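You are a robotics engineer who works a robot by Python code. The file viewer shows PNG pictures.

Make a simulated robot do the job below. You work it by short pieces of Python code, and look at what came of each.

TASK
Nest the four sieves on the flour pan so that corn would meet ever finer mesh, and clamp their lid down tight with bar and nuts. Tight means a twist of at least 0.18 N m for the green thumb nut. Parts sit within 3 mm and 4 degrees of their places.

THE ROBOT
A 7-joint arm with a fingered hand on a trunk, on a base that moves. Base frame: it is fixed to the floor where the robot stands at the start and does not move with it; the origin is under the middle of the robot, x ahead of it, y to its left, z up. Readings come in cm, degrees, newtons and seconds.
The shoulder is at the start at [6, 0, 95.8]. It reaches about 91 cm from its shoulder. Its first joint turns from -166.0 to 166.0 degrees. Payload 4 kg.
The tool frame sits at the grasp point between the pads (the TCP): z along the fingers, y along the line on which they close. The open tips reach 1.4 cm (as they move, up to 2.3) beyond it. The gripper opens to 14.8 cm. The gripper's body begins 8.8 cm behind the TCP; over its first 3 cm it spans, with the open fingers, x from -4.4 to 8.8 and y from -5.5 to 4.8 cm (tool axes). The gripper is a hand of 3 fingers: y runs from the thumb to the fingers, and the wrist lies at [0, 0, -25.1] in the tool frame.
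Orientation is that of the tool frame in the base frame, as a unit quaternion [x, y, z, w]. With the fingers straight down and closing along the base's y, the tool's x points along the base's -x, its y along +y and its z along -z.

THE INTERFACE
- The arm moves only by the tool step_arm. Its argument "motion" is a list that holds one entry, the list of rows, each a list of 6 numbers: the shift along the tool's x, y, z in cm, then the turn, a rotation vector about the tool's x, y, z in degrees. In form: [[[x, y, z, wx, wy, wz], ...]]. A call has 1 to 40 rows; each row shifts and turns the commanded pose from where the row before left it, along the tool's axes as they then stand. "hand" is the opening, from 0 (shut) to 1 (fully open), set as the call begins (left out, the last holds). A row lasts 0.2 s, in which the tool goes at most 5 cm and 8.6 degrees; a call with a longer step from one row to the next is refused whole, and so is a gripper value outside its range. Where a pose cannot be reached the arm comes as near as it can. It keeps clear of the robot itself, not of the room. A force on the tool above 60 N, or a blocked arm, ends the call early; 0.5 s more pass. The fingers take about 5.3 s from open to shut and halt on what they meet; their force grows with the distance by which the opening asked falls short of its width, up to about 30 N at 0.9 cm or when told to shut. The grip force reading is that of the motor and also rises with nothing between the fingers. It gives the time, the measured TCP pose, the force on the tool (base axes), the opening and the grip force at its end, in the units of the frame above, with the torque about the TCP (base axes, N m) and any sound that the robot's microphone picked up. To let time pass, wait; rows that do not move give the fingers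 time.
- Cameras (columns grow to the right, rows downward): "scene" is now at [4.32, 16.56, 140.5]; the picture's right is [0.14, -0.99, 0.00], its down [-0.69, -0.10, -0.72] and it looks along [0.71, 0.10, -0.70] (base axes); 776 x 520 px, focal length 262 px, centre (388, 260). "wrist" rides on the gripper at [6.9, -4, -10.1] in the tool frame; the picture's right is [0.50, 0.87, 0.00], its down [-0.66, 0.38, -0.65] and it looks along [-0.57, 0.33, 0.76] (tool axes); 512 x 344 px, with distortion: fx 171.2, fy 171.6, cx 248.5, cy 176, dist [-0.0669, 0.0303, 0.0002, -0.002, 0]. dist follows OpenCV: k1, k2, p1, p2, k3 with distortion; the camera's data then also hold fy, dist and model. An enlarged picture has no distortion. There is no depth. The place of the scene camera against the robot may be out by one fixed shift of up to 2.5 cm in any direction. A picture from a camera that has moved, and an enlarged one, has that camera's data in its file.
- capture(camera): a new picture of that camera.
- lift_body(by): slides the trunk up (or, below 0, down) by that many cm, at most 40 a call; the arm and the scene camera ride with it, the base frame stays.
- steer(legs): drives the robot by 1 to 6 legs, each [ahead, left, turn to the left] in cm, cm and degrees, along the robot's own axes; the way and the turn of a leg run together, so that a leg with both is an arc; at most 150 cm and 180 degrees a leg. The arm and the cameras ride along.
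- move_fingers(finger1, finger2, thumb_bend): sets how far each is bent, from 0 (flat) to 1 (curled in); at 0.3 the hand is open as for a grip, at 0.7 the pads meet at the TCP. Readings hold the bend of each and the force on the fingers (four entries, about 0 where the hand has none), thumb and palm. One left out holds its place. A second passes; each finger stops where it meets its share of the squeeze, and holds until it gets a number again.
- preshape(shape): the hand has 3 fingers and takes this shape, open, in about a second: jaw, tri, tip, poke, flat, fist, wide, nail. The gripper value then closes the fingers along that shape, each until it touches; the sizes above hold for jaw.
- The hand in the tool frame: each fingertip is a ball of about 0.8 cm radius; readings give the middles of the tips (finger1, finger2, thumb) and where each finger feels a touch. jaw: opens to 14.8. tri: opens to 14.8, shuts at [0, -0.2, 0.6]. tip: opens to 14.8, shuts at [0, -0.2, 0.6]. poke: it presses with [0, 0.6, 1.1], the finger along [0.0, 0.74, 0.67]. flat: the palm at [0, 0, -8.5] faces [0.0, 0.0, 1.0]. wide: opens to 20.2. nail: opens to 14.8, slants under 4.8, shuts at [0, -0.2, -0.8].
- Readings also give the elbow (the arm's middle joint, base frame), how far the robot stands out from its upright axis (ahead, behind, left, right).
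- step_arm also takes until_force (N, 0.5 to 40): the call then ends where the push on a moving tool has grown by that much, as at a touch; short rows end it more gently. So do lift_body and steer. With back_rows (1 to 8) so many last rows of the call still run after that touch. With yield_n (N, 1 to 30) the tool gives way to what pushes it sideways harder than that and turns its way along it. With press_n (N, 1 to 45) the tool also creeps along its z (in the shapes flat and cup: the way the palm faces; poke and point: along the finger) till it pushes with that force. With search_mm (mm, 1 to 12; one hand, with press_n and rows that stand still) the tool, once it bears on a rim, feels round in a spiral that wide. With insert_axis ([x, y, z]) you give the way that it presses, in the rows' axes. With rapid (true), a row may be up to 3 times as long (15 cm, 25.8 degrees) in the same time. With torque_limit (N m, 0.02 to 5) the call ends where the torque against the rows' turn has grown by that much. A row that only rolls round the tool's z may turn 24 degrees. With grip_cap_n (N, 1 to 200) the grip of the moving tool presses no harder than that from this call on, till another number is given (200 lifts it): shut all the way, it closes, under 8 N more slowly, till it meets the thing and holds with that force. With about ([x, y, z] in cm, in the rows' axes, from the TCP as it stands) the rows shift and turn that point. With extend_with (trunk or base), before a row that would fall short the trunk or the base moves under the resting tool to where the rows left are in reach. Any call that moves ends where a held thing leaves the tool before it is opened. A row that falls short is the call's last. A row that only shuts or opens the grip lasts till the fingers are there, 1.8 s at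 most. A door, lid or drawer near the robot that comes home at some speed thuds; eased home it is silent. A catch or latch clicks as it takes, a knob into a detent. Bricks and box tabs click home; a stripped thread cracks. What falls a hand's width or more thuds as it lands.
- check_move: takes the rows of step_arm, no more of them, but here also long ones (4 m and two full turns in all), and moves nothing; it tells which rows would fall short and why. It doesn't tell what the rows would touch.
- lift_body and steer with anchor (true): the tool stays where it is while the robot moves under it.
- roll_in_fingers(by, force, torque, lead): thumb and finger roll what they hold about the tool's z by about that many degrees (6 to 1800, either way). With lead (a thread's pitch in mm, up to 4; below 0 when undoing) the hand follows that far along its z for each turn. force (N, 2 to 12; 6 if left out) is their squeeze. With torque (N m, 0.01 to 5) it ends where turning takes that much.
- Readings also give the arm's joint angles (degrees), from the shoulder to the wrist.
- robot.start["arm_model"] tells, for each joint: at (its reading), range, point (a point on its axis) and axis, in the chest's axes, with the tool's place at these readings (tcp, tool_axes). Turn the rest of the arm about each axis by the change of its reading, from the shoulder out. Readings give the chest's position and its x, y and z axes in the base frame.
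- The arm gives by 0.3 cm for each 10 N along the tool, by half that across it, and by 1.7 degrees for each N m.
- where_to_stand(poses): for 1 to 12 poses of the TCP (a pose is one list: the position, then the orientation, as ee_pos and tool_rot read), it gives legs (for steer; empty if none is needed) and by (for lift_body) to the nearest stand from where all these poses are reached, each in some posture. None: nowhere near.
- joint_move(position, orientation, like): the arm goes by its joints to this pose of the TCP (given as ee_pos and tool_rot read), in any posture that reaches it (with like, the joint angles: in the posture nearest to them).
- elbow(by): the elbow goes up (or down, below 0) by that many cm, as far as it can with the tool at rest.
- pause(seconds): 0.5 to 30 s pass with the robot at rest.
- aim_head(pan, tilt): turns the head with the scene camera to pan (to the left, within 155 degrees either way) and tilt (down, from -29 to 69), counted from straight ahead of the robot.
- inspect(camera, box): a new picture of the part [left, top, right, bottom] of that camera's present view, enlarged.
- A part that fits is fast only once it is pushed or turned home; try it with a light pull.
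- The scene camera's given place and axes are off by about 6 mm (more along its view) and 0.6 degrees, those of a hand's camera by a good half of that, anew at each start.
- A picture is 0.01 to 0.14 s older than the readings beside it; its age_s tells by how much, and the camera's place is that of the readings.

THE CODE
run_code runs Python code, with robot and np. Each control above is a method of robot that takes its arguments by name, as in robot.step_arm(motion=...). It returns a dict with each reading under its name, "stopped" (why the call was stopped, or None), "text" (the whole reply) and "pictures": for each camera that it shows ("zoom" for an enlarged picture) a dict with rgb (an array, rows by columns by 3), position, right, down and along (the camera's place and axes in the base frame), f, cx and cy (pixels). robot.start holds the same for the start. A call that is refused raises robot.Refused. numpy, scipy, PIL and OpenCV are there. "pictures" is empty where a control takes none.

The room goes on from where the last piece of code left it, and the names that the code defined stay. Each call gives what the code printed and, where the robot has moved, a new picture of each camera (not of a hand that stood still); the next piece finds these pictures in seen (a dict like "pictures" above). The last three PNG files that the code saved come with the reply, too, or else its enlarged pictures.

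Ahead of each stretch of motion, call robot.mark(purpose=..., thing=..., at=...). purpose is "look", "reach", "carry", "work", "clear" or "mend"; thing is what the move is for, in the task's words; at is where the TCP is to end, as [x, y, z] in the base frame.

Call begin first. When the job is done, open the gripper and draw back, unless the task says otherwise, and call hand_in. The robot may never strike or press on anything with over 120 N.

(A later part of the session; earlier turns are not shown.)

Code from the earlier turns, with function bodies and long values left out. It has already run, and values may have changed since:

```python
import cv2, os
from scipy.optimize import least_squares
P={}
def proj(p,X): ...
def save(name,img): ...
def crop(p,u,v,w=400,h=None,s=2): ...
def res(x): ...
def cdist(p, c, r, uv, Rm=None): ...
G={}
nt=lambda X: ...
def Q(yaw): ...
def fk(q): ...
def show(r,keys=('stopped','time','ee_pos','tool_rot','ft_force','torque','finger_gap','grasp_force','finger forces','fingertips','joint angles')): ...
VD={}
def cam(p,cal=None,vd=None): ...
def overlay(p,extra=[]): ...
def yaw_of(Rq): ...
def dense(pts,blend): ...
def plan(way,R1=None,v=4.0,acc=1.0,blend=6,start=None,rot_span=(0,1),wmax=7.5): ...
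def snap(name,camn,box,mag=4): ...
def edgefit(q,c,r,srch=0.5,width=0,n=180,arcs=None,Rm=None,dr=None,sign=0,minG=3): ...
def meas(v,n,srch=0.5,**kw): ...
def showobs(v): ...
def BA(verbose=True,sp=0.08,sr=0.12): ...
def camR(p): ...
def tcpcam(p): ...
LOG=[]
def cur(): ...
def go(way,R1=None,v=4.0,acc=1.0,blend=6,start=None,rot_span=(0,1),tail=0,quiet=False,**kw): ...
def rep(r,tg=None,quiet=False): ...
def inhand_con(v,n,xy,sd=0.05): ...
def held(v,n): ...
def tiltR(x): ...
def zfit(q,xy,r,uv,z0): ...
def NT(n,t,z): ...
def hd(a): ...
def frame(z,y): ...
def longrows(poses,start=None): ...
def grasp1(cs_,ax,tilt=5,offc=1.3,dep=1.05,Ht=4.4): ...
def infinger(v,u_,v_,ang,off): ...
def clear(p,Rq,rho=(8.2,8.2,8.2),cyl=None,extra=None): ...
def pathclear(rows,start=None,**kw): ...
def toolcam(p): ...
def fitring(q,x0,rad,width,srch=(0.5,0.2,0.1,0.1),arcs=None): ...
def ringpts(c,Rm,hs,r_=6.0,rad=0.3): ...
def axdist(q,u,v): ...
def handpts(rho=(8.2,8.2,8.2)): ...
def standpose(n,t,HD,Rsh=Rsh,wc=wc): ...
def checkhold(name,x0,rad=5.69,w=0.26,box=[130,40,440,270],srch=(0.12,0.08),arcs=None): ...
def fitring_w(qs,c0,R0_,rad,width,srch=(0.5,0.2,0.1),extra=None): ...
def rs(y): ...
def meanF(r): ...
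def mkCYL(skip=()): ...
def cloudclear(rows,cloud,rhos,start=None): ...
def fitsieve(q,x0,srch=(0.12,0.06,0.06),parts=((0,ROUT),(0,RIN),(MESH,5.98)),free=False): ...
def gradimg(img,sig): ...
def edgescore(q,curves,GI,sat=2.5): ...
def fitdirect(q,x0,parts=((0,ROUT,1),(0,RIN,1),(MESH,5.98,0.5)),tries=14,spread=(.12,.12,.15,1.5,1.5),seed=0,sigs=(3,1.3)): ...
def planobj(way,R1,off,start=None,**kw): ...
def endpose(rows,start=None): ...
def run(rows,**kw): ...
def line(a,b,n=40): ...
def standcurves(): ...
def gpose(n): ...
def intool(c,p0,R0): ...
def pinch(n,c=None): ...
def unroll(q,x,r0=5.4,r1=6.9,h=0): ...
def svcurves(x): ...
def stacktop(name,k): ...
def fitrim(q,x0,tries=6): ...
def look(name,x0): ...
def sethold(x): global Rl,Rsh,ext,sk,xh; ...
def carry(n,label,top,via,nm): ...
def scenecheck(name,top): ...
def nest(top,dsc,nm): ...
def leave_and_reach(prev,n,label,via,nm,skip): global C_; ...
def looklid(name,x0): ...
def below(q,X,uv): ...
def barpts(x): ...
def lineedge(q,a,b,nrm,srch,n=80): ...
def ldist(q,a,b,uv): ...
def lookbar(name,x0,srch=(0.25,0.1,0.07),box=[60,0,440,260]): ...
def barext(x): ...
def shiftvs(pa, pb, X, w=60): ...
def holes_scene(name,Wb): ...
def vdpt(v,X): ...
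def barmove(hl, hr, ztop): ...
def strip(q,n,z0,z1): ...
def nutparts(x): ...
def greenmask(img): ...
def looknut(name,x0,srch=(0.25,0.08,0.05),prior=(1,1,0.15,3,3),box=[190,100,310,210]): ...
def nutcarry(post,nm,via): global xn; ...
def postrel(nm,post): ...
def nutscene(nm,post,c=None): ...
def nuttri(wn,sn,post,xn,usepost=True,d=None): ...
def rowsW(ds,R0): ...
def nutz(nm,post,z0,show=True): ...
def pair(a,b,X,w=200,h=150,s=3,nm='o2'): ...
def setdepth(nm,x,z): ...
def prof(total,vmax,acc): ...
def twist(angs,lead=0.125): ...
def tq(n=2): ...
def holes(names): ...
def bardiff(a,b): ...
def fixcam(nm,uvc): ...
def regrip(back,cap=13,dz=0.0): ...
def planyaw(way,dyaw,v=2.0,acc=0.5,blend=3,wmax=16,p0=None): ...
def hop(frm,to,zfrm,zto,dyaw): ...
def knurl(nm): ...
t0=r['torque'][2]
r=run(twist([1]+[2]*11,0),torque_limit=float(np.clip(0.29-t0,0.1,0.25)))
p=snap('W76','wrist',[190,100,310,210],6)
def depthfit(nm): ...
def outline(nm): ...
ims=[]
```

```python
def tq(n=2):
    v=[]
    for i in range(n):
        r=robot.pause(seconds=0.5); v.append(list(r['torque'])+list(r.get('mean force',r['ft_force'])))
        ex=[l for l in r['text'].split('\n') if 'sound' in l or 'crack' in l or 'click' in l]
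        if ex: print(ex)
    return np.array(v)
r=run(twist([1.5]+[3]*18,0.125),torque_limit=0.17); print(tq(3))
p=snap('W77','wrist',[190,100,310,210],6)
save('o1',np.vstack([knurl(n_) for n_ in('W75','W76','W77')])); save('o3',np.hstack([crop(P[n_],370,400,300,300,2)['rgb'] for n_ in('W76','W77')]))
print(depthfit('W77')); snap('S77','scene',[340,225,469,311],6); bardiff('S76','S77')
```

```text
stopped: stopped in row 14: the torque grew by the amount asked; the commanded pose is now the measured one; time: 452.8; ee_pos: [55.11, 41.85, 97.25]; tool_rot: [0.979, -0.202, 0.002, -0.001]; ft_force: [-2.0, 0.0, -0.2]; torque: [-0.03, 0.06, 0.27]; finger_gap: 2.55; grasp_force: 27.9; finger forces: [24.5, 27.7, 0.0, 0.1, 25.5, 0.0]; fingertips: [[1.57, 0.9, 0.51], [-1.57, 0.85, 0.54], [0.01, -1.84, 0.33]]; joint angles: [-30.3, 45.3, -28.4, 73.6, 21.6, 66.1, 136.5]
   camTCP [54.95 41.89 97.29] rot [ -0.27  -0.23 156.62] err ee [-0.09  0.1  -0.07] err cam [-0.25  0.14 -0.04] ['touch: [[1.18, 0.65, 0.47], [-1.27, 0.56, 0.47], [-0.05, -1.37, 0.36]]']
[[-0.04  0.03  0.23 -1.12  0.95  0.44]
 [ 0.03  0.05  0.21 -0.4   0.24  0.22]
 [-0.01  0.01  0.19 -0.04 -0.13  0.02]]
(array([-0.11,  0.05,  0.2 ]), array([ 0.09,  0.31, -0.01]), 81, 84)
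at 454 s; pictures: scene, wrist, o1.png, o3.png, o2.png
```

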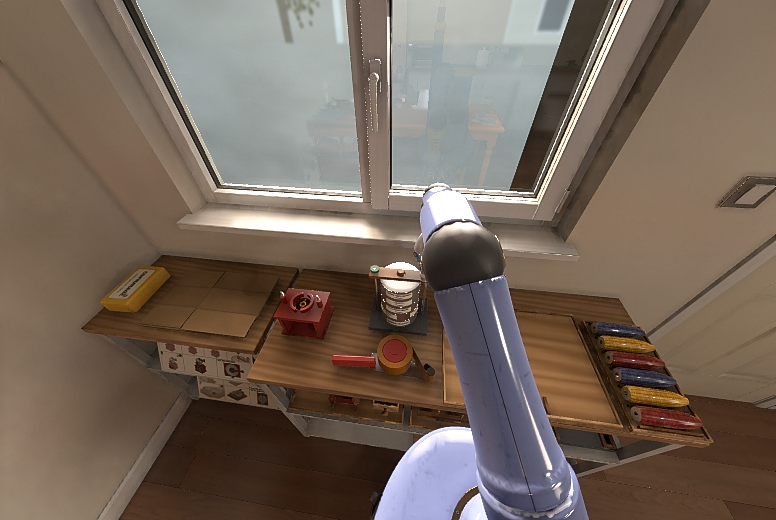

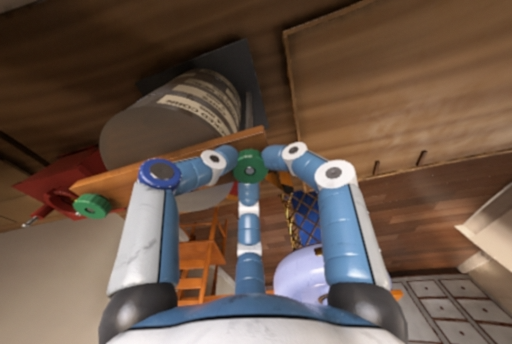

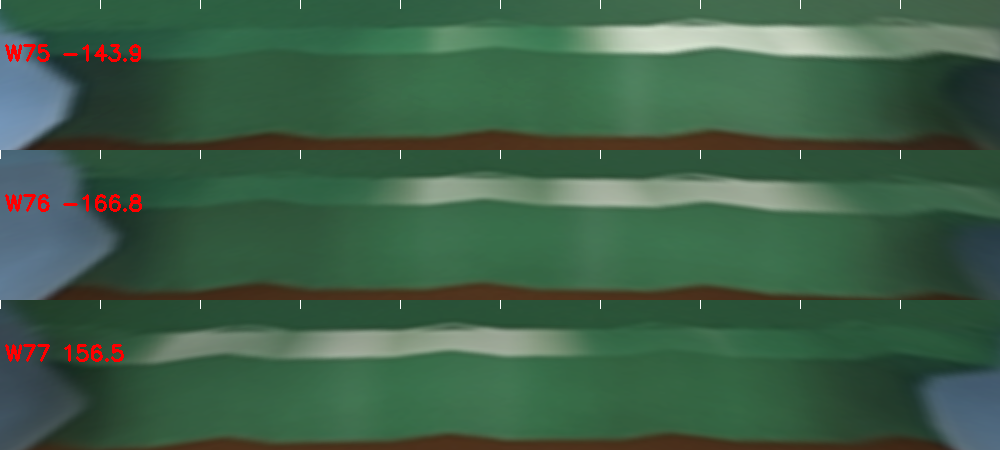

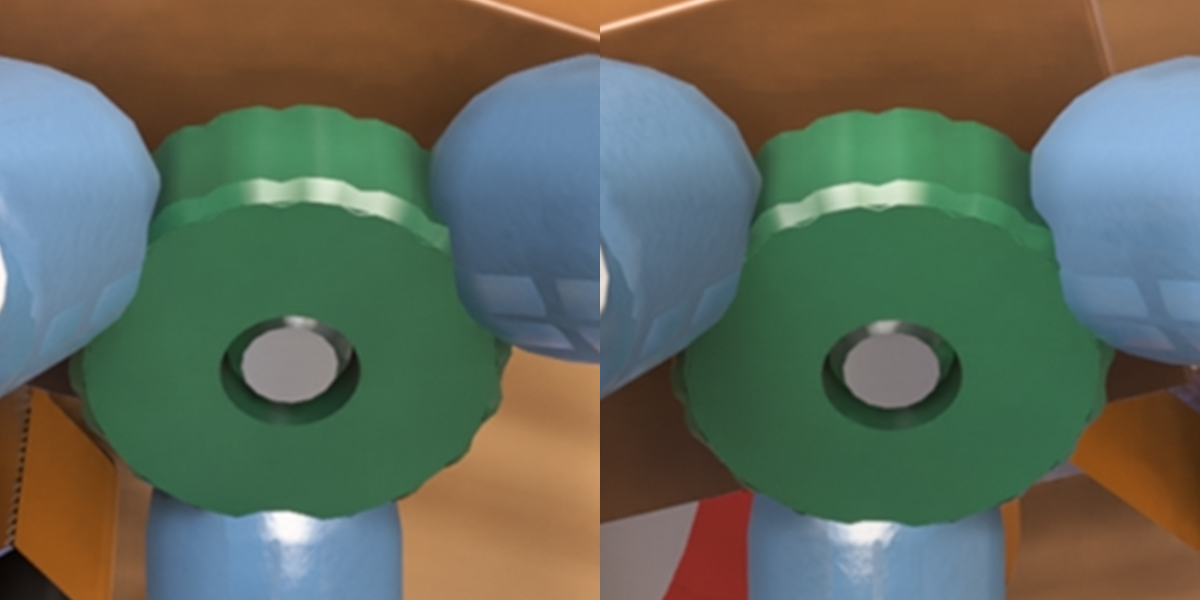

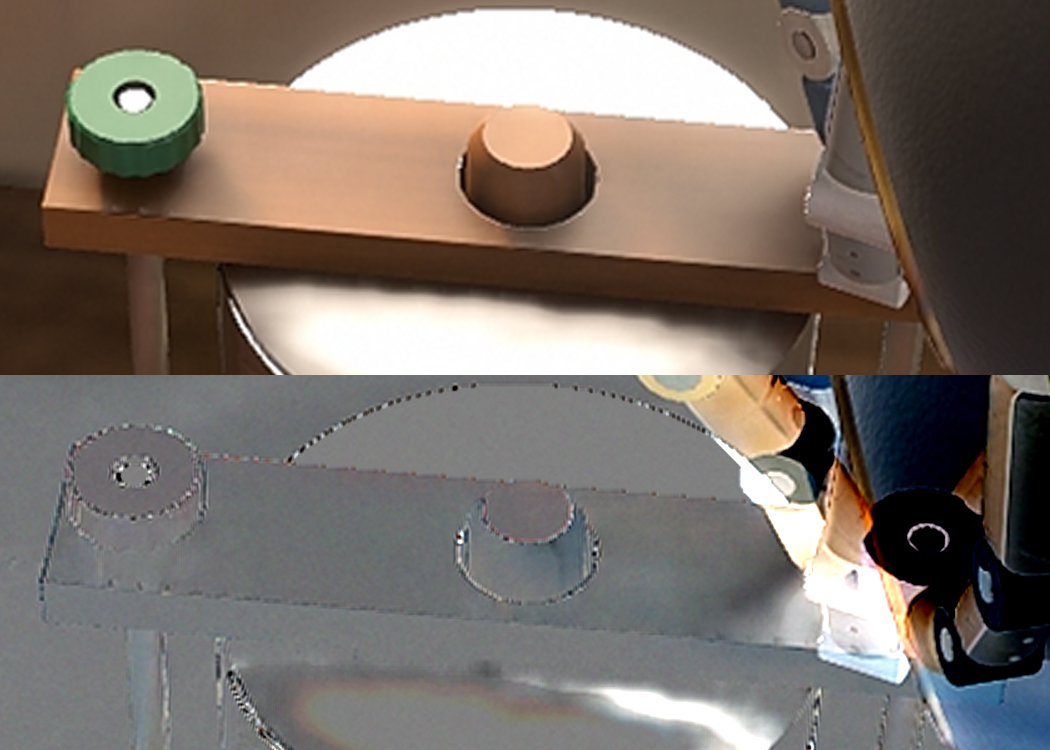

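```python
r=robot.pause(seconds=3); t0=r['torque'][2]; print(r['torque'])
r=run(twist([1]+[2]*6,0.125),torque_limit=float(np.clip(0.32-t0,0.1,0.3))); print(tq(2))
p=snap('W78','wrist',[190,100,310,210],6)
save('o1',np.vstack([knurl(n_) for n_ in('W76','W77','W78')]))
```

```text
[0.01, 0.01, 0.11]
stopped: None; time: 459.7; ee_pos: [55.07, 41.94, 97.38]; tool_rot: [0.95, -0.313, 0.002, -0.002]; ft_force: [-2.8, 0.6, 0.2]; torque: [0.02, -0.03, 0.28]; finger_gap: 2.53; grasp_force: 27.9; finger forces: [26.8, 26.1, 0.1, 0.0, 25.4, 0.1]; fingertips: [[1.67, 0.81, 0.57], [-1.33, 1.03, 0.43], [0.01, -1.84, 0.33]]; joint angles: [-31.9, 45.8, -31.1, 73.7, 23.8, 66.5, 148.3]
   camTCP [55.09 41.87 97.26] rot [ -0.33  -0.21 143.55] err ee [-0.02  0.14 -0.09] err cam [-0.    0.07 -0.21] ['touch: [[1.29, 0.57, 0.48], [-1.02, 0.74, 0.41], [0.09, -1.4, 0.39]]']
[[ 0.    0.03  0.32 -2.6   0.82  0.  ]
 [-0.02  0.02  0.33 -2.42  0.68 -0.34]]
at 461 s; pictures: scene, wrist, o1.png
```

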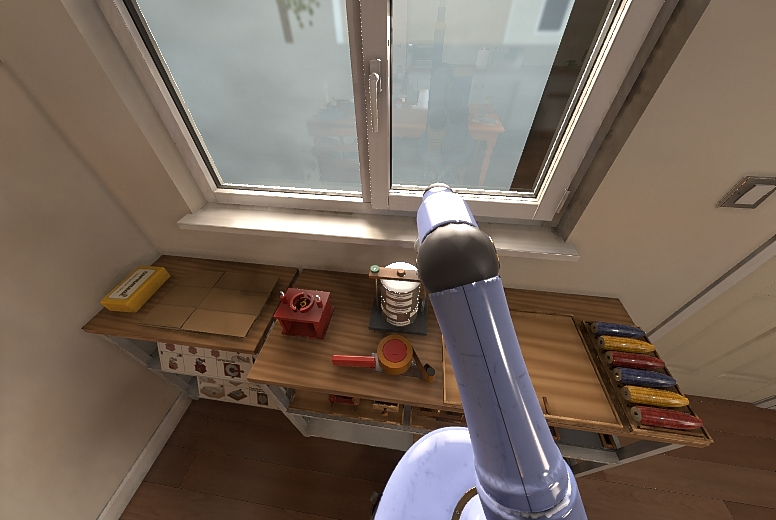

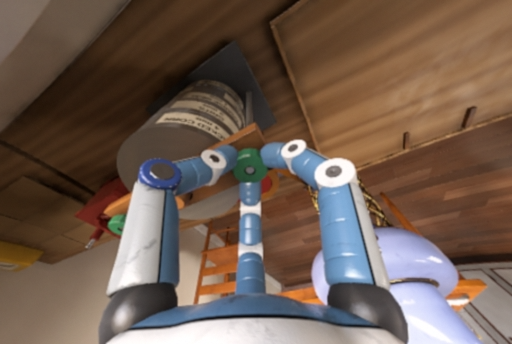

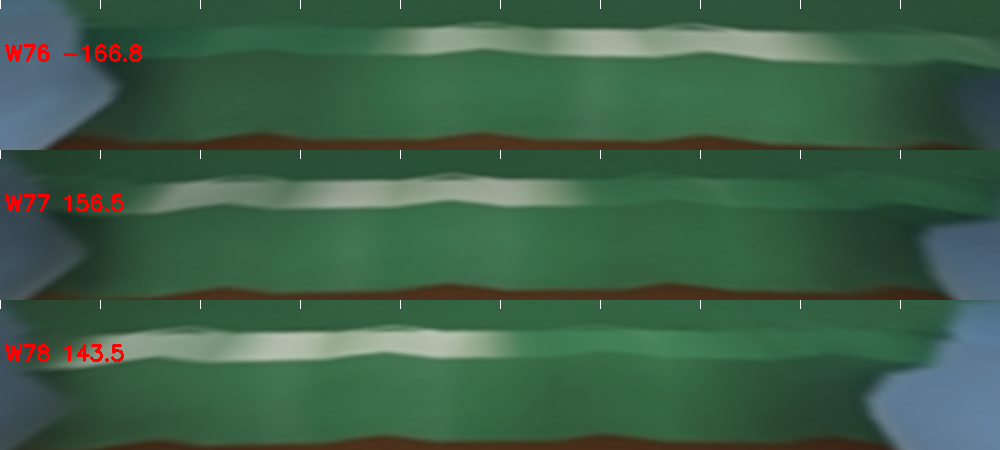

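```python
hop('postR','postL',97.31,97.42,140)
p=snap('W79','wrist',[190,100,310,210],6); save('o3',p['rgb']); snap('S79','scene',[340,225,469,311],6)
holes(['W71','W79']); bardiff('S72','S79'); print(depthfit('W79'))
```

```text
15 every row is in reach
fingertips at the 
refused row 4 steps farther than a row can; nothing moved
stopped: None; time: 466.5; ee_pos: [48.63, 56.49, 97.5]; tool_rot: [0.623, 0.782, -0.002, 0.0]; ft_force: [0.1, 0.0, 0.2]; torque: [-0.02, -0.04, -0.01]; finger_gap: 3.88; grasp_force: 0.1; finger forces: [0.0, 0.1, 0.0, 0.1, 0.1, 0.1]; fingertips: [[2.37, 1.4, 0.6], [-2.48, 1.42, 0.6], [0.03, -2.83, 0.57]]; joint angles: [-29.5, 54.4, -2.6, 50.7, 2.0, 75.2, 37.5]
   camTCP [48.6  56.3  97.55] rot [ -0.22  -0.25 -77.22] err ee [ 0.   -0.1   0.14] err cam [-0.02 -0.29  0.18] []
(array([-0.  ,  0.13,  0.2 ]), array([0.12, 0.3 , 0.  ]), 88, 90)
at 467 s; pictures: scene, wrist, o3.png, o1.png, o2.png
```

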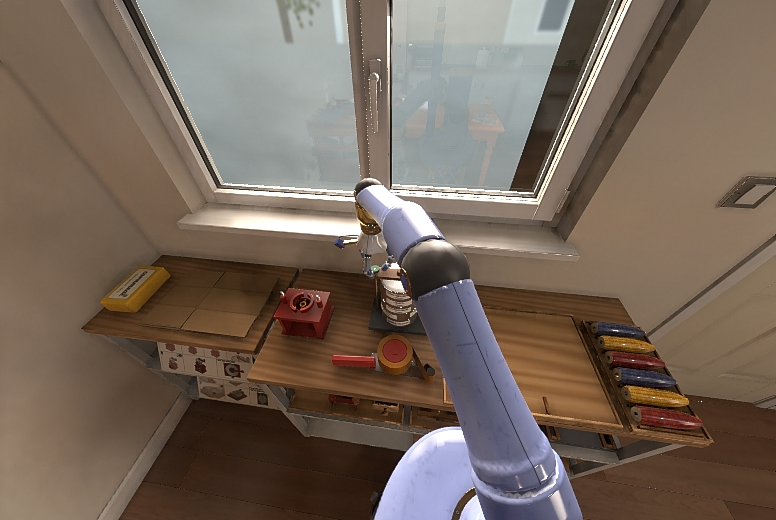

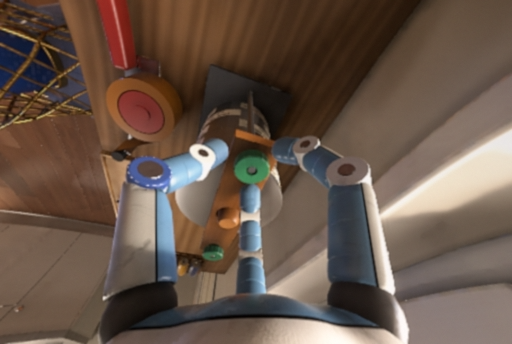

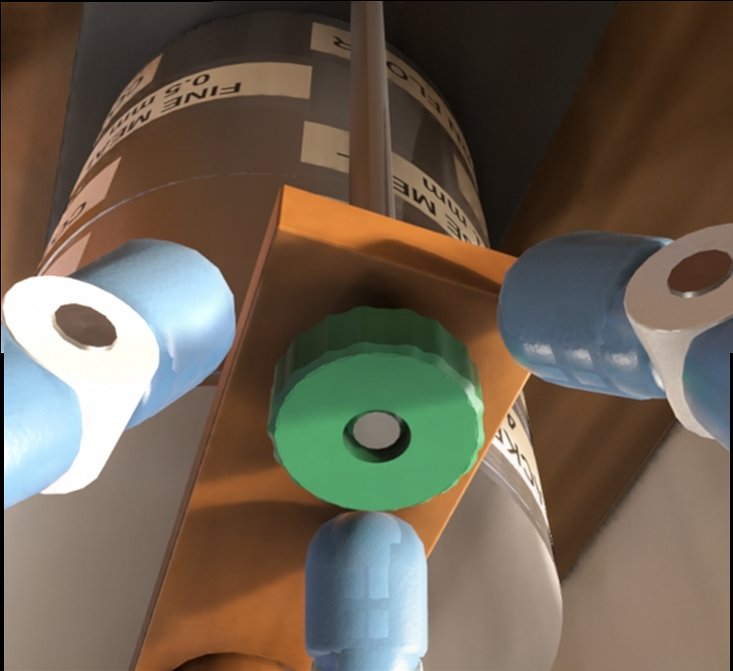

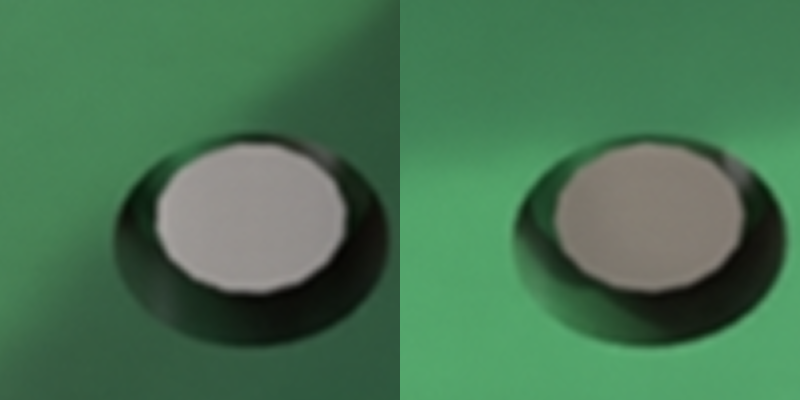

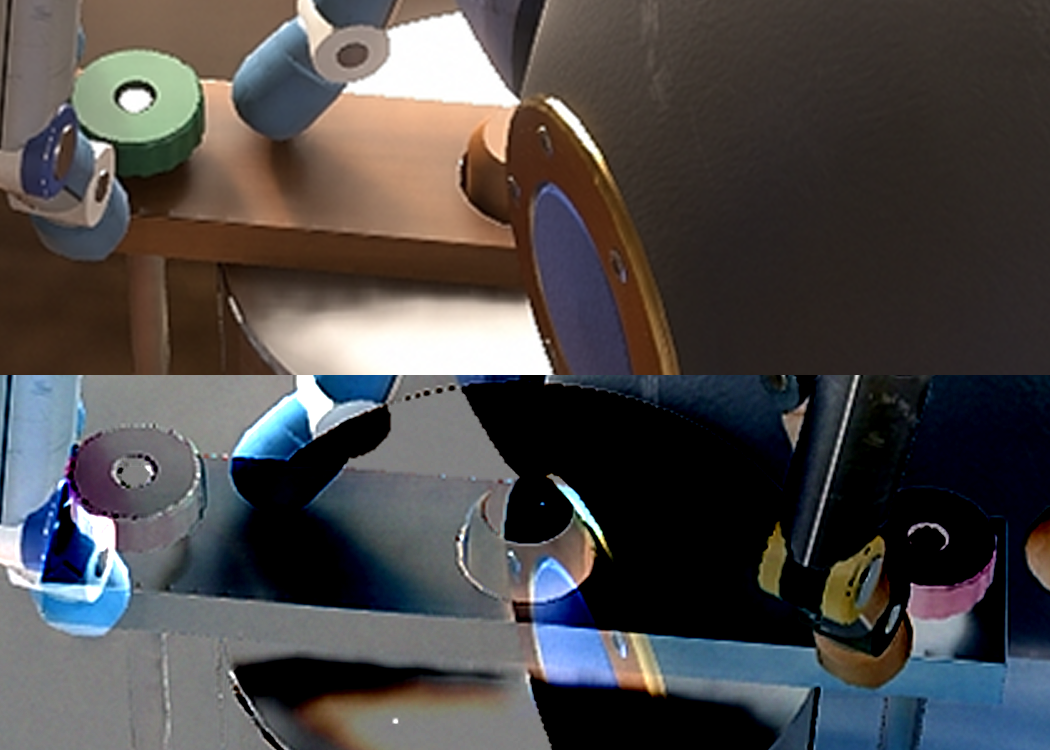

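```python
robot.mark(purpose='work',thing='green thumb nut',at=[48.75,56.61,97.42])
r=robot.step_arm(motion=[[[0.03,0.055,0.02,0,0,0]]*2+[[0.]*6]*7],hand=0,grip_cap_n=28); rep(r)
snap('W80','wrist',[190,100,310,210],6)
r=run(twist([1,2]+[2.5]*26),torque_limit=0.28); print(tq(3))
p=snap('W81','wrist',[190,100,310,210],6)
save('o1',np.vstack([knurl(n_) for n_ in('W71','W79','W80','W81')])); save('o3',np.hstack([crop(P[n_],370,400,300,300,2)['rgb'] for n_ in('W80','W81')]))
```

```text
stopped: None; time: 469.3; ee_pos: [48.7, 56.64, 97.34]; tool_rot: [0.622, 0.783, -0.001, 0.001]; ft_force: [-1.0, -1.4, -0.7]; torque: [0.0, 0.01, -0.06]; finger_gap: 2.34; grasp_force: 27.5; finger forces: [25.7, 25.6, 0.0, 0.1, 26.6, 0.1]; fingertips: [[1.63, 0.8, 0.53], [-1.61, 0.9, 0.58], [0.01, -1.76, 0.52]]; joint angles: [-29.5, 54.8, -2.5, 50.1, 2.0, 75.3, 37.2]
   camTCP [48.68 56.54 97.4 ] rot [ -0.17  -0.11 -76.86] ['mean force: [-0.74, -1.0, -0.02]', 'touch: [[1.17, 0.61, 0.44], [-1.19, 0.84, 0.49], [-0.11, -1.31, 0.48]]']
stopped: stopped in row 9: the torque grew by the amount asked; the commanded pose is now the measured one; time: 471.9; ee_pos: [48.72, 56.37, 97.32]; tool_rot: [0.74, 0.673, -0.001, 0.0]; ft_force: [-0.4, -3.1, 0.1]; torque: [0.08, 0.03, 0.3]; finger_gap: 2.32; grasp_force: 28.3; finger forces: [31.1, 25.3, 0.0, 0.0, 28.3, 0.0]; fingertips: [[1.82, 0.65, 0.43], [-1.27, 1.17, 0.53], [0.01, -1.76, 0.52]]; joint angles: [-30.7, 54.7, -5.8, 50.6, 4.9, 75.1, 54.3]
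   camTCP [48.71 56.38 97.36] rot [ -0.2    0.02 -95.44] err ee [ 0.04 -0.17 -0.05] err cam [ 0.03 -0.15 -0.02] ['touch: [[1.35, 0.47, 0.61], [-1.0, 0.86, 0.48], [0.15, -1.32, 0.58]]']
[[ 0.01  0.01  0.36 -0.94 -2.58 -0.24]
 [ 0.05  0.    0.44 -0.38 -1.72  0.52]
 [ 0.05 -0.02  0.52  0.15 -0.77 -0.04]]
at 473 s; pictures: scene, wrist, o1.png, o3.png
```

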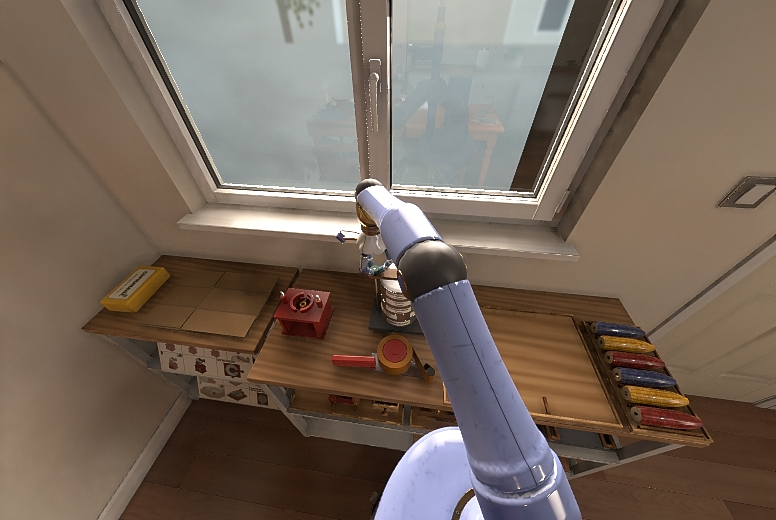

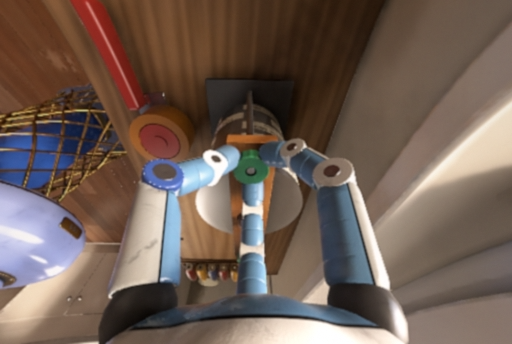

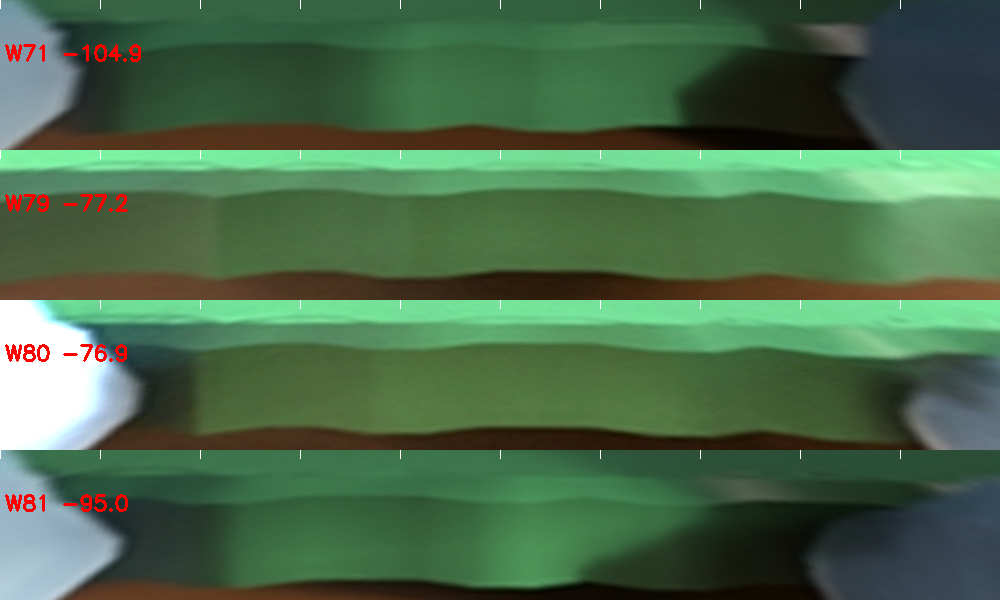

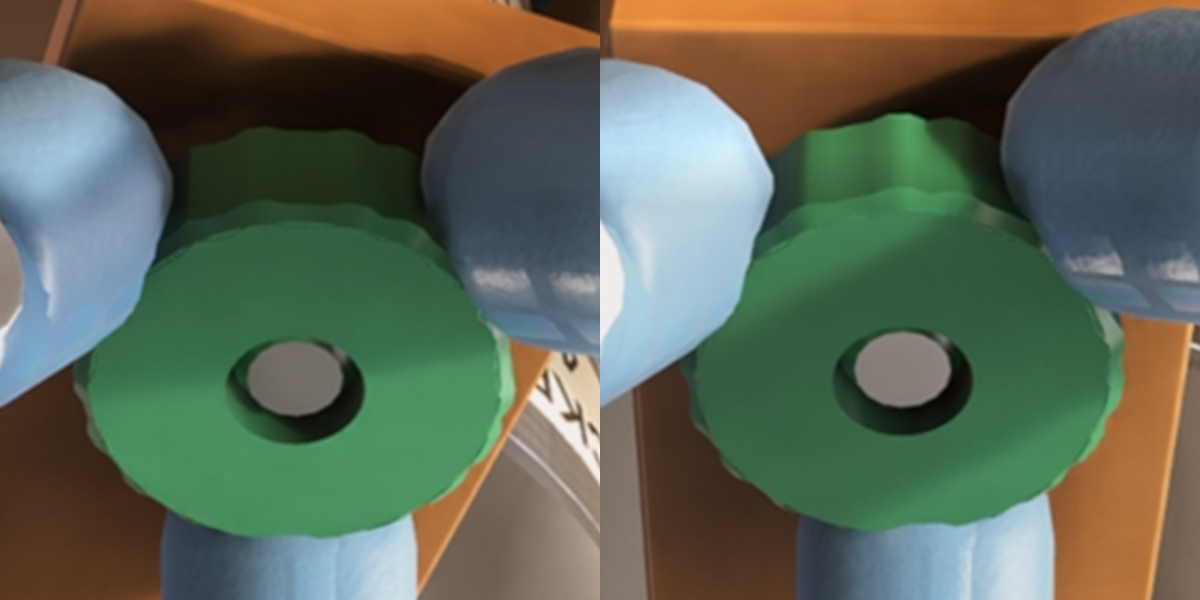

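```python
r=robot.step_arm(motion=[twist([-3,-4,-4,-4,-3],0)]); rep(r)
p=snap('W82','wrist',[190,100,310,210],6)
save('o1',np.vstack([knurl(n_) for n_ in('W80','W81','W82')])); print(r['text'][-300:])
```

```text
stopped: None; time: 475.0; ee_pos: [48.64, 56.66, 97.41]; tool_rot: [0.625, 0.781, -0.002, -0.001]; ft_force: [-1.2, 1.7, 1.4]; torque: [-0.02, -0.02, 0.27]; finger_gap: 2.32; grasp_force: 28.4; finger forces: [22.1, 29.6, 0.1, 0.0, 28.5, 0.1]; fingertips: [[1.13, 1.33, 0.51], [-1.89, 0.56, 0.53], [0.01, -1.76, 0.52]]; joint angles: [-29.4, 55.1, -2.4, 49.7, 2.1, 75.5, 37.5]
   camTCP [48.62 56.59 97.38] rot [ -0.34   0.05 -77.36] ['touch: [[0.66, 1.07, 0.44], [-1.44, 0.5, 0.61], [-0.13, -1.27, 0.56]]']
 tool's z of: [150.0, -230.0]
trunk travel left (down, up): [-54.4, 4.6]
robot x, y, heading: [4.12, 6.17, 23.0]
stands out: [65.6, 34.9, 39.5, 32.3]
chest position: [4.52, 6.28, 110.83]
chest axes: [[0.922, 0.3871, -0.0002], [-0.3871, 0.922, -0.0004], [0.0, 0.0004, 1.0]]
head pan, tilt: [8.1, 44.1]
at 475 s; pictures: scene, wrist, o1.png
```

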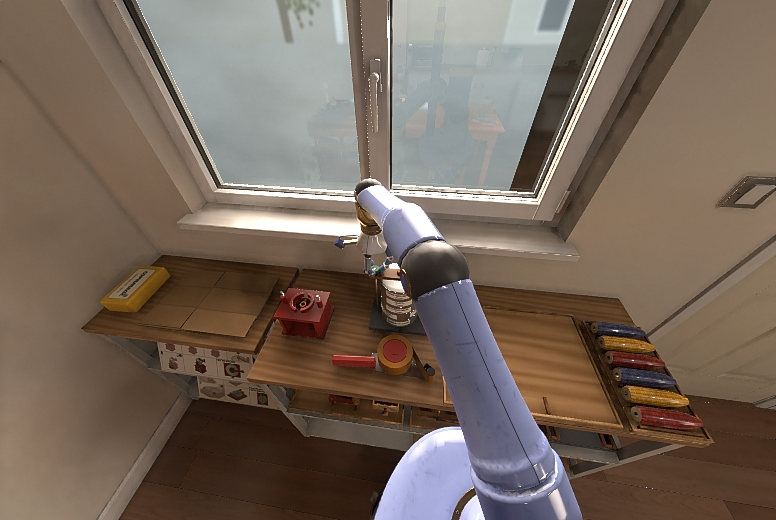

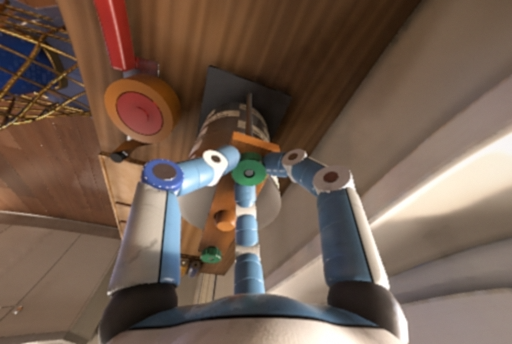

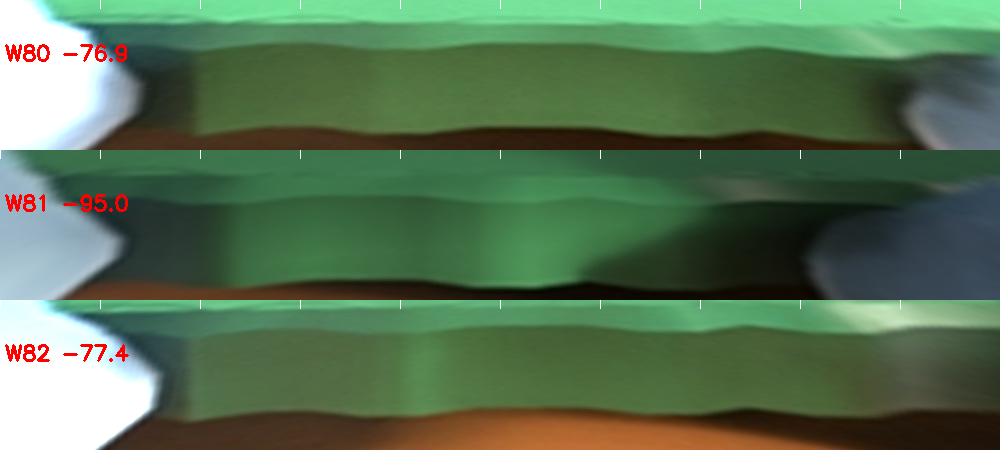

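```python
r=robot.step_arm(motion=[[[0.]*6]],hand=0.22); rep(r)
snap('W83','wrist',[190,100,310,210],6); c=depthfit('W83')[0]; print(c)
d=np.clip((c[:2]-[-0.07,0.02])/2,-0.08,0.08)
r=robot.step_arm(motion=[[[float(d[0]),float(d[1]),0,0,0,0]]*2+[[0.]*6]*5],hand=0,grip_cap_n=22); rep(r)
snap('W84','wrist',[190,100,310,210],6)
r=run(twist([-1]+[-2]*9,0),torque_limit=0.15)
p=snap('W85','wrist',[190,100,310,210],6)
save('o1',np.vstack([knurl(n_) for n_ in('W80','W83','W84','W85')])); save('o3',np.hstack([crop(P[n_],370,400,300,300,2)['rgb'] for n_ in('W84','W85')]))
```

```text
stopped: None; time: 476.5; ee_pos: [48.77, 56.63, 97.42]; tool_rot: [0.629, 0.778, -0.001, 0.0]; ft_force: [-0.5, 0.4, 1.7]; torque: [0.03, 0.0, 0.07]; finger_gap: 3.3; grasp_force: 0.1; finger forces: [0.0, 0.8, 0.1, 0.0, 0.1, 0.1]; fingertips: [[1.56, 1.62, 0.57], [-2.33, 0.83, 0.51], [0.05, -2.28, 0.49]]; joint angles: [-29.4, 55.0, -2.5, 49.9, 2.2, 75.3, 38.0]
   camTCP [48.71 56.52 97.22] rot [ -0.21   0.06 -77.92] ['mean force: [-0.23, 1.32, 1.39]', 'touch: [-, [-1.93, 1.15, 1.39], -]']
[-0.2   0.03  0.2 ]
stopped: None; time: 478.6; ee_pos: [48.75, 56.49, 97.35]; tool_rot: [0.629, 0.777, -0.001, -0.001]; ft_force: [0.1, -0.4, -0.1]; torque: [0.01, -0.02, -0.06]; finger_gap: 2.5; grasp_force: 21.6; finger forces: [20.4, 19.3, 0.0, 0.0, 19.2, 0.0]; fingertips: [[1.51, 1.03, 0.5], [-1.61, 0.79, 0.57], [0.02, -1.82, 0.49]]; joint angles: [-29.3, 54.6, -2.5, 50.7, 2.2, 74.9, 38.0]
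   camTCP [48.82 56.5  97.26] rot [ -0.1   -0.01 -77.89] ['mean force: [0.37, 0.32, 0.63]', 'touch: [[1.25, 0.78, 0.55], [-1.2, 0.68, 0.49], [-0.09, -1.28, 0.48]]']
stopped: stopped in row 9: the torque grew by the amount asked; the commanded pose is now the measured one; time: 481.6; ee_pos: [48.89, 56.3, 97.35]; tool_rot: [0.519, 0.855, 0.0, 0.0]; ft_force: [-0.1, -0.7, 1.0]; torque: [0.06, -0.02, -0.2]; finger_gap: 2.4; grasp_force: 22.1; finger forces: [28.3, 18.5, 0.1, 0.1, 19.5, 0.1]; fingertips: [[1.63, 1.19, 0.45], [-1.46, 0.71, 0.52], [0.02, -1.82, 0.49]]; joint angles: [-28.0, 54.4, 0.3, 50.9, -0.3, 74.7, 23.6]
   camTCP [48.91 56.34 97.19] rot [  0.11  -0.03 -62.51] err ee [ 0.07 -0.2   0.09] err cam [ 0.1  -0.16 -0.07] ['touch: [[1.37, 0.87, 0.65], [-1.06, 0.55, 0.53], [0.11, -1.38, 0.47]]']
at 482 s; pictures: scene, wrist, o1.png, o3.png
```

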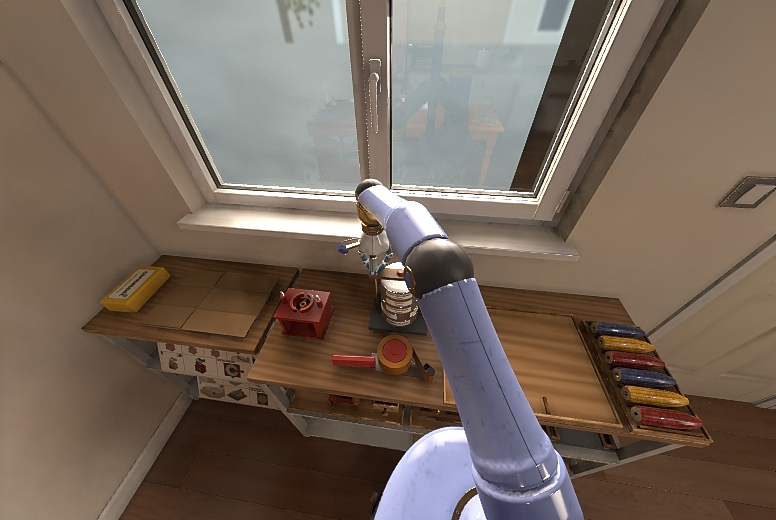

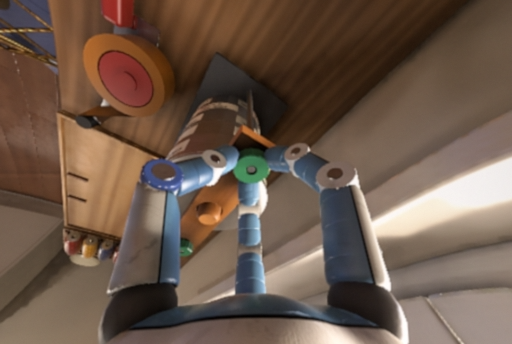

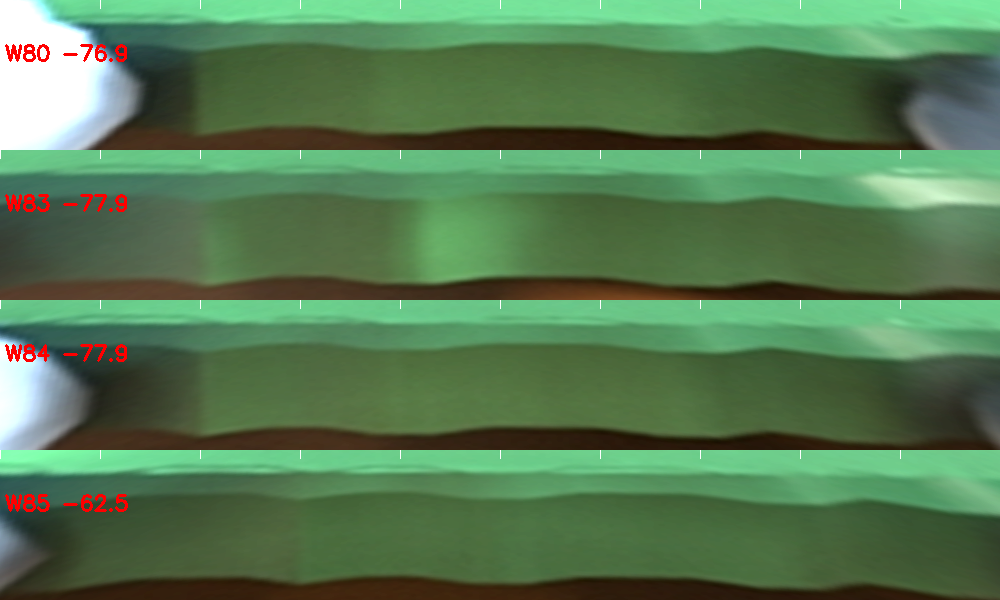

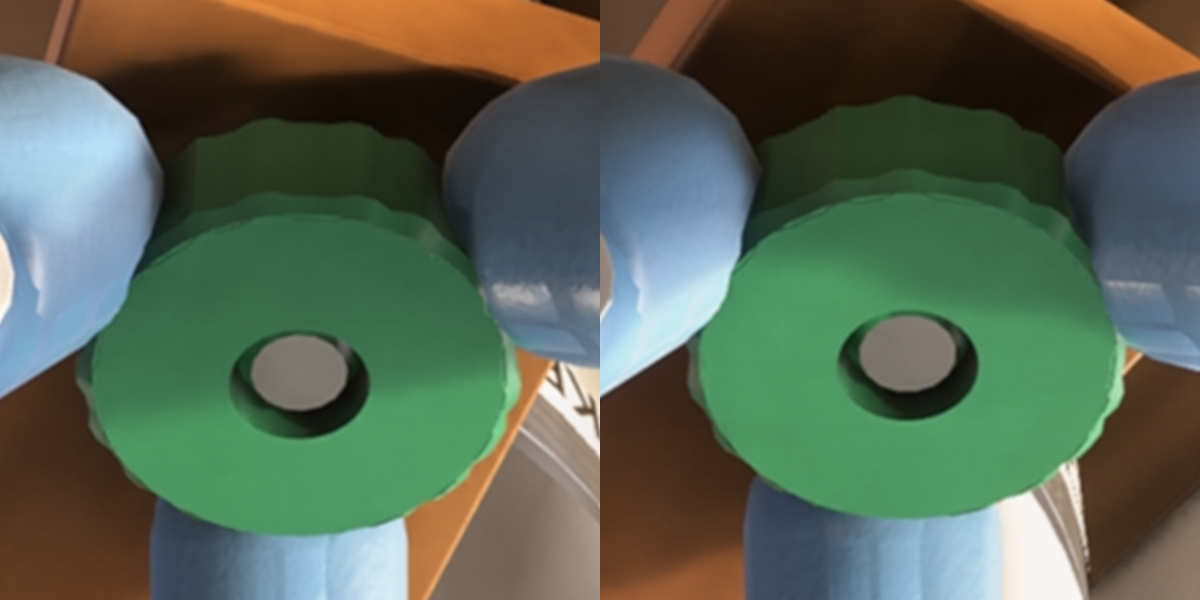

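```python
r=run(twist([2,3,3,3,3,3,2],0))
p=snap('W86','wrist',[190,100,310,210],6)
save('o1',np.vstack([knurl(n_) for n_ in('W81','W84','W85','W86')])); save('o3',np.hstack([crop(P[n_],370,400,300,300,2)['rgb'] for n_ in('W85','W86')]))
```

```text
stopped: None; time: 483.3; ee_pos: [48.81, 56.26, 97.37]; tool_rot: [0.65, 0.76, 0.0, -0.002]; ft_force: [2.3, -2.0, 0.0]; torque: [0.09, -0.02, -0.05]; finger_gap: 2.49; grasp_force: 21.9; finger forces: [25.9, 15.3, 0.1, 0.0, 18.5, 0.0]; fingertips: [[2.04, 0.68, 0.54], [-1.17, 1.27, 0.54], [0.02, -1.82, 0.49]]; joint angles: [-29.4, 54.1, -3.1, 51.4, 2.7, 74.6, 40.7]
   camTCP [48.78 56.2  97.35] rot [ -0.02   0.11 -81.15] err ee [-0.1  -0.08  0.18] err cam [-0.13 -0.15  0.15] ['touch: [[1.54, 0.61, 0.76], [-0.82, 0.89, 0.51], [-0.01, -1.27, 0.44]]']
at 483 s; pictures: scene, wrist, o1.png, o3.png
```

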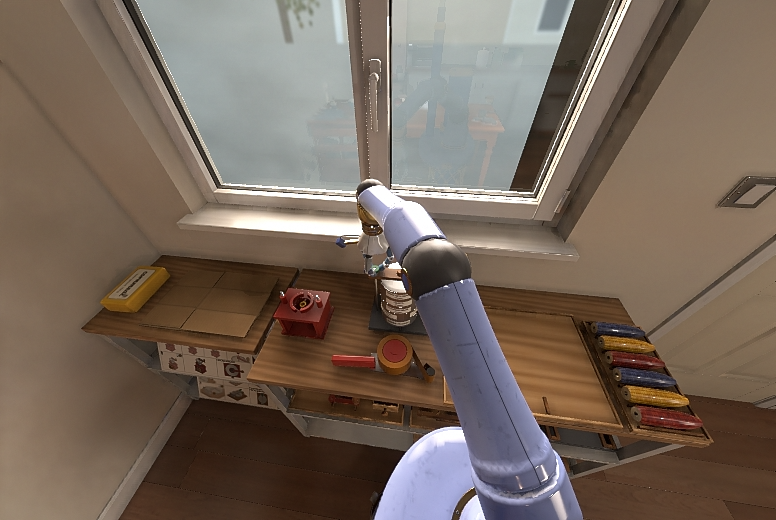

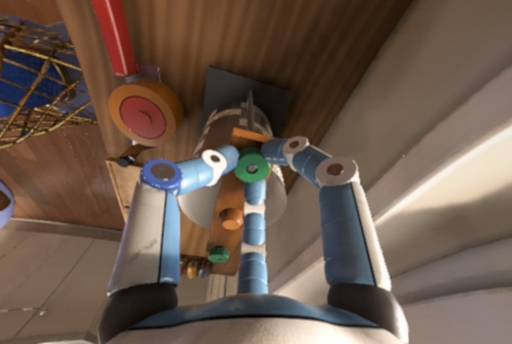

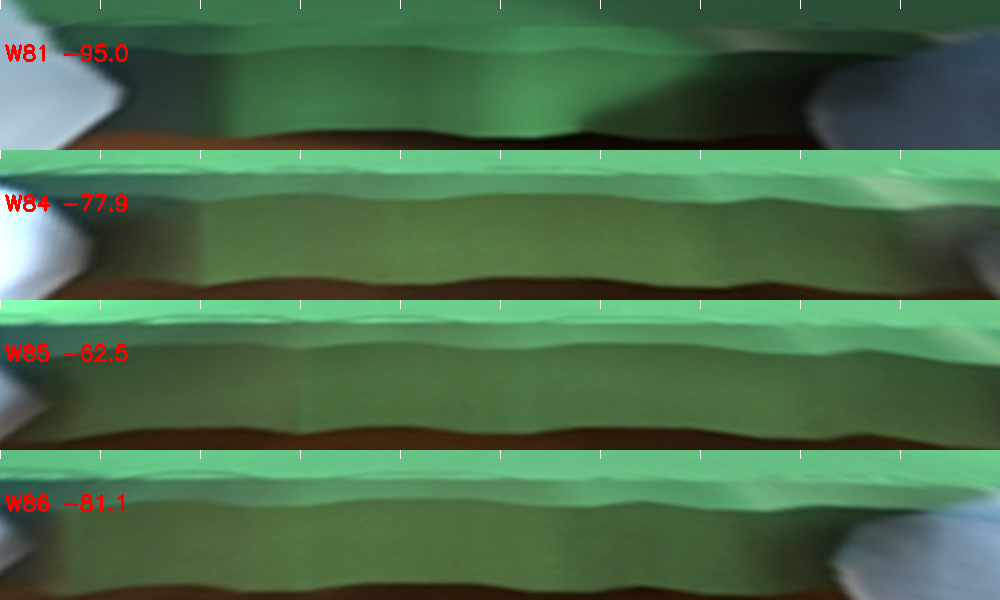

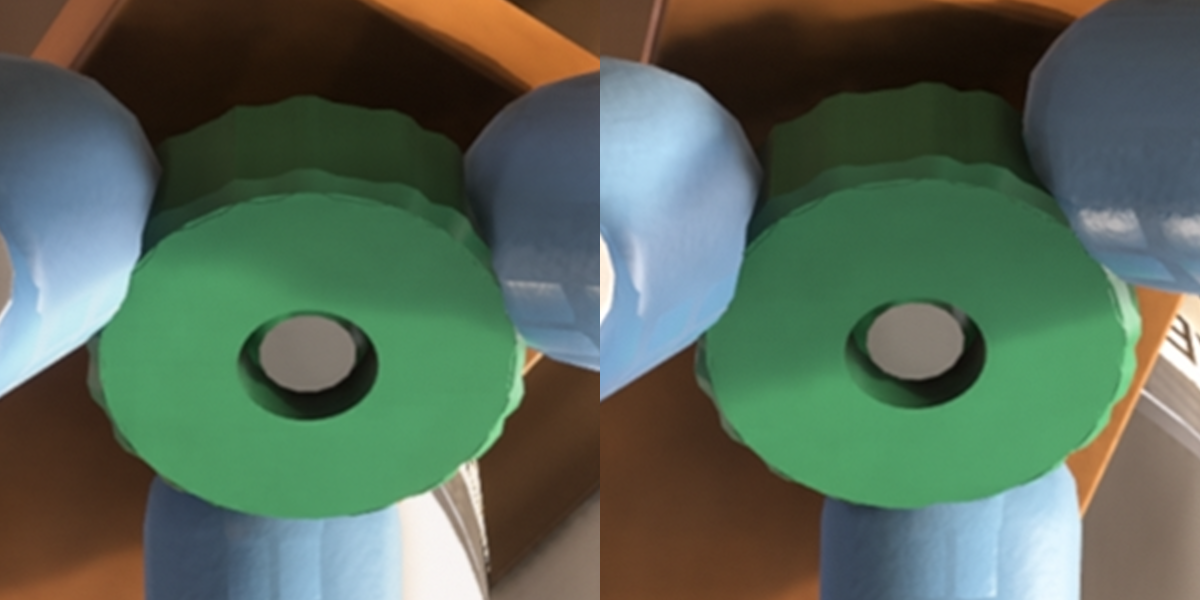

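```python
r=run(twist([1,2]+[2.5]*24,0.0),torque_limit=0.34)
p=snap('W87','wrist',[190,100,310,210],6)
save('o1',np.vstack([knurl(n_) for n_ in('W81','W84','W86','W87')])); save('o3',np.hstack([crop(P[n_],370,400,300,300,2)['rgb'] for n_ in('W86','W87')]))
```

```text
stopped: stopped in row 8: the torque grew by the amount asked; the commanded pose is now the measured one; time: 486.0; ee_pos: [48.71, 56.38, 97.29]; tool_rot: [0.736, 0.677, -0.002, 0.0]; ft_force: [-0.7, 0.1, 0.8]; torque: [0.02, 0.01, 0.42]; finger_gap: 2.43; grasp_force: 21.9; finger forces: [23.0, 20.5, 0.0, 0.0, 20.8, 0.0]; fingertips: [[1.77, 0.75, 0.57], [-1.42, 1.01, 0.47], [0.02, -1.82, 0.49]]; joint angles: [-30.6, 54.5, -5.6, 50.9, 4.7, 74.9, 53.7]
   camTCP [48.78 56.2  97.2 ] rot [ -0.3   -0.08 -94.69] err ee [-0.07  0.18 -0.06] err cam [ 0.   -0.   -0.15] ['touch: [[1.43, 0.69, 0.6], [-0.98, 0.79, 0.42], [0.04, -1.26, 0.55]]']
at 486 s; pictures: scene, wrist, o1.png, o3.png
```

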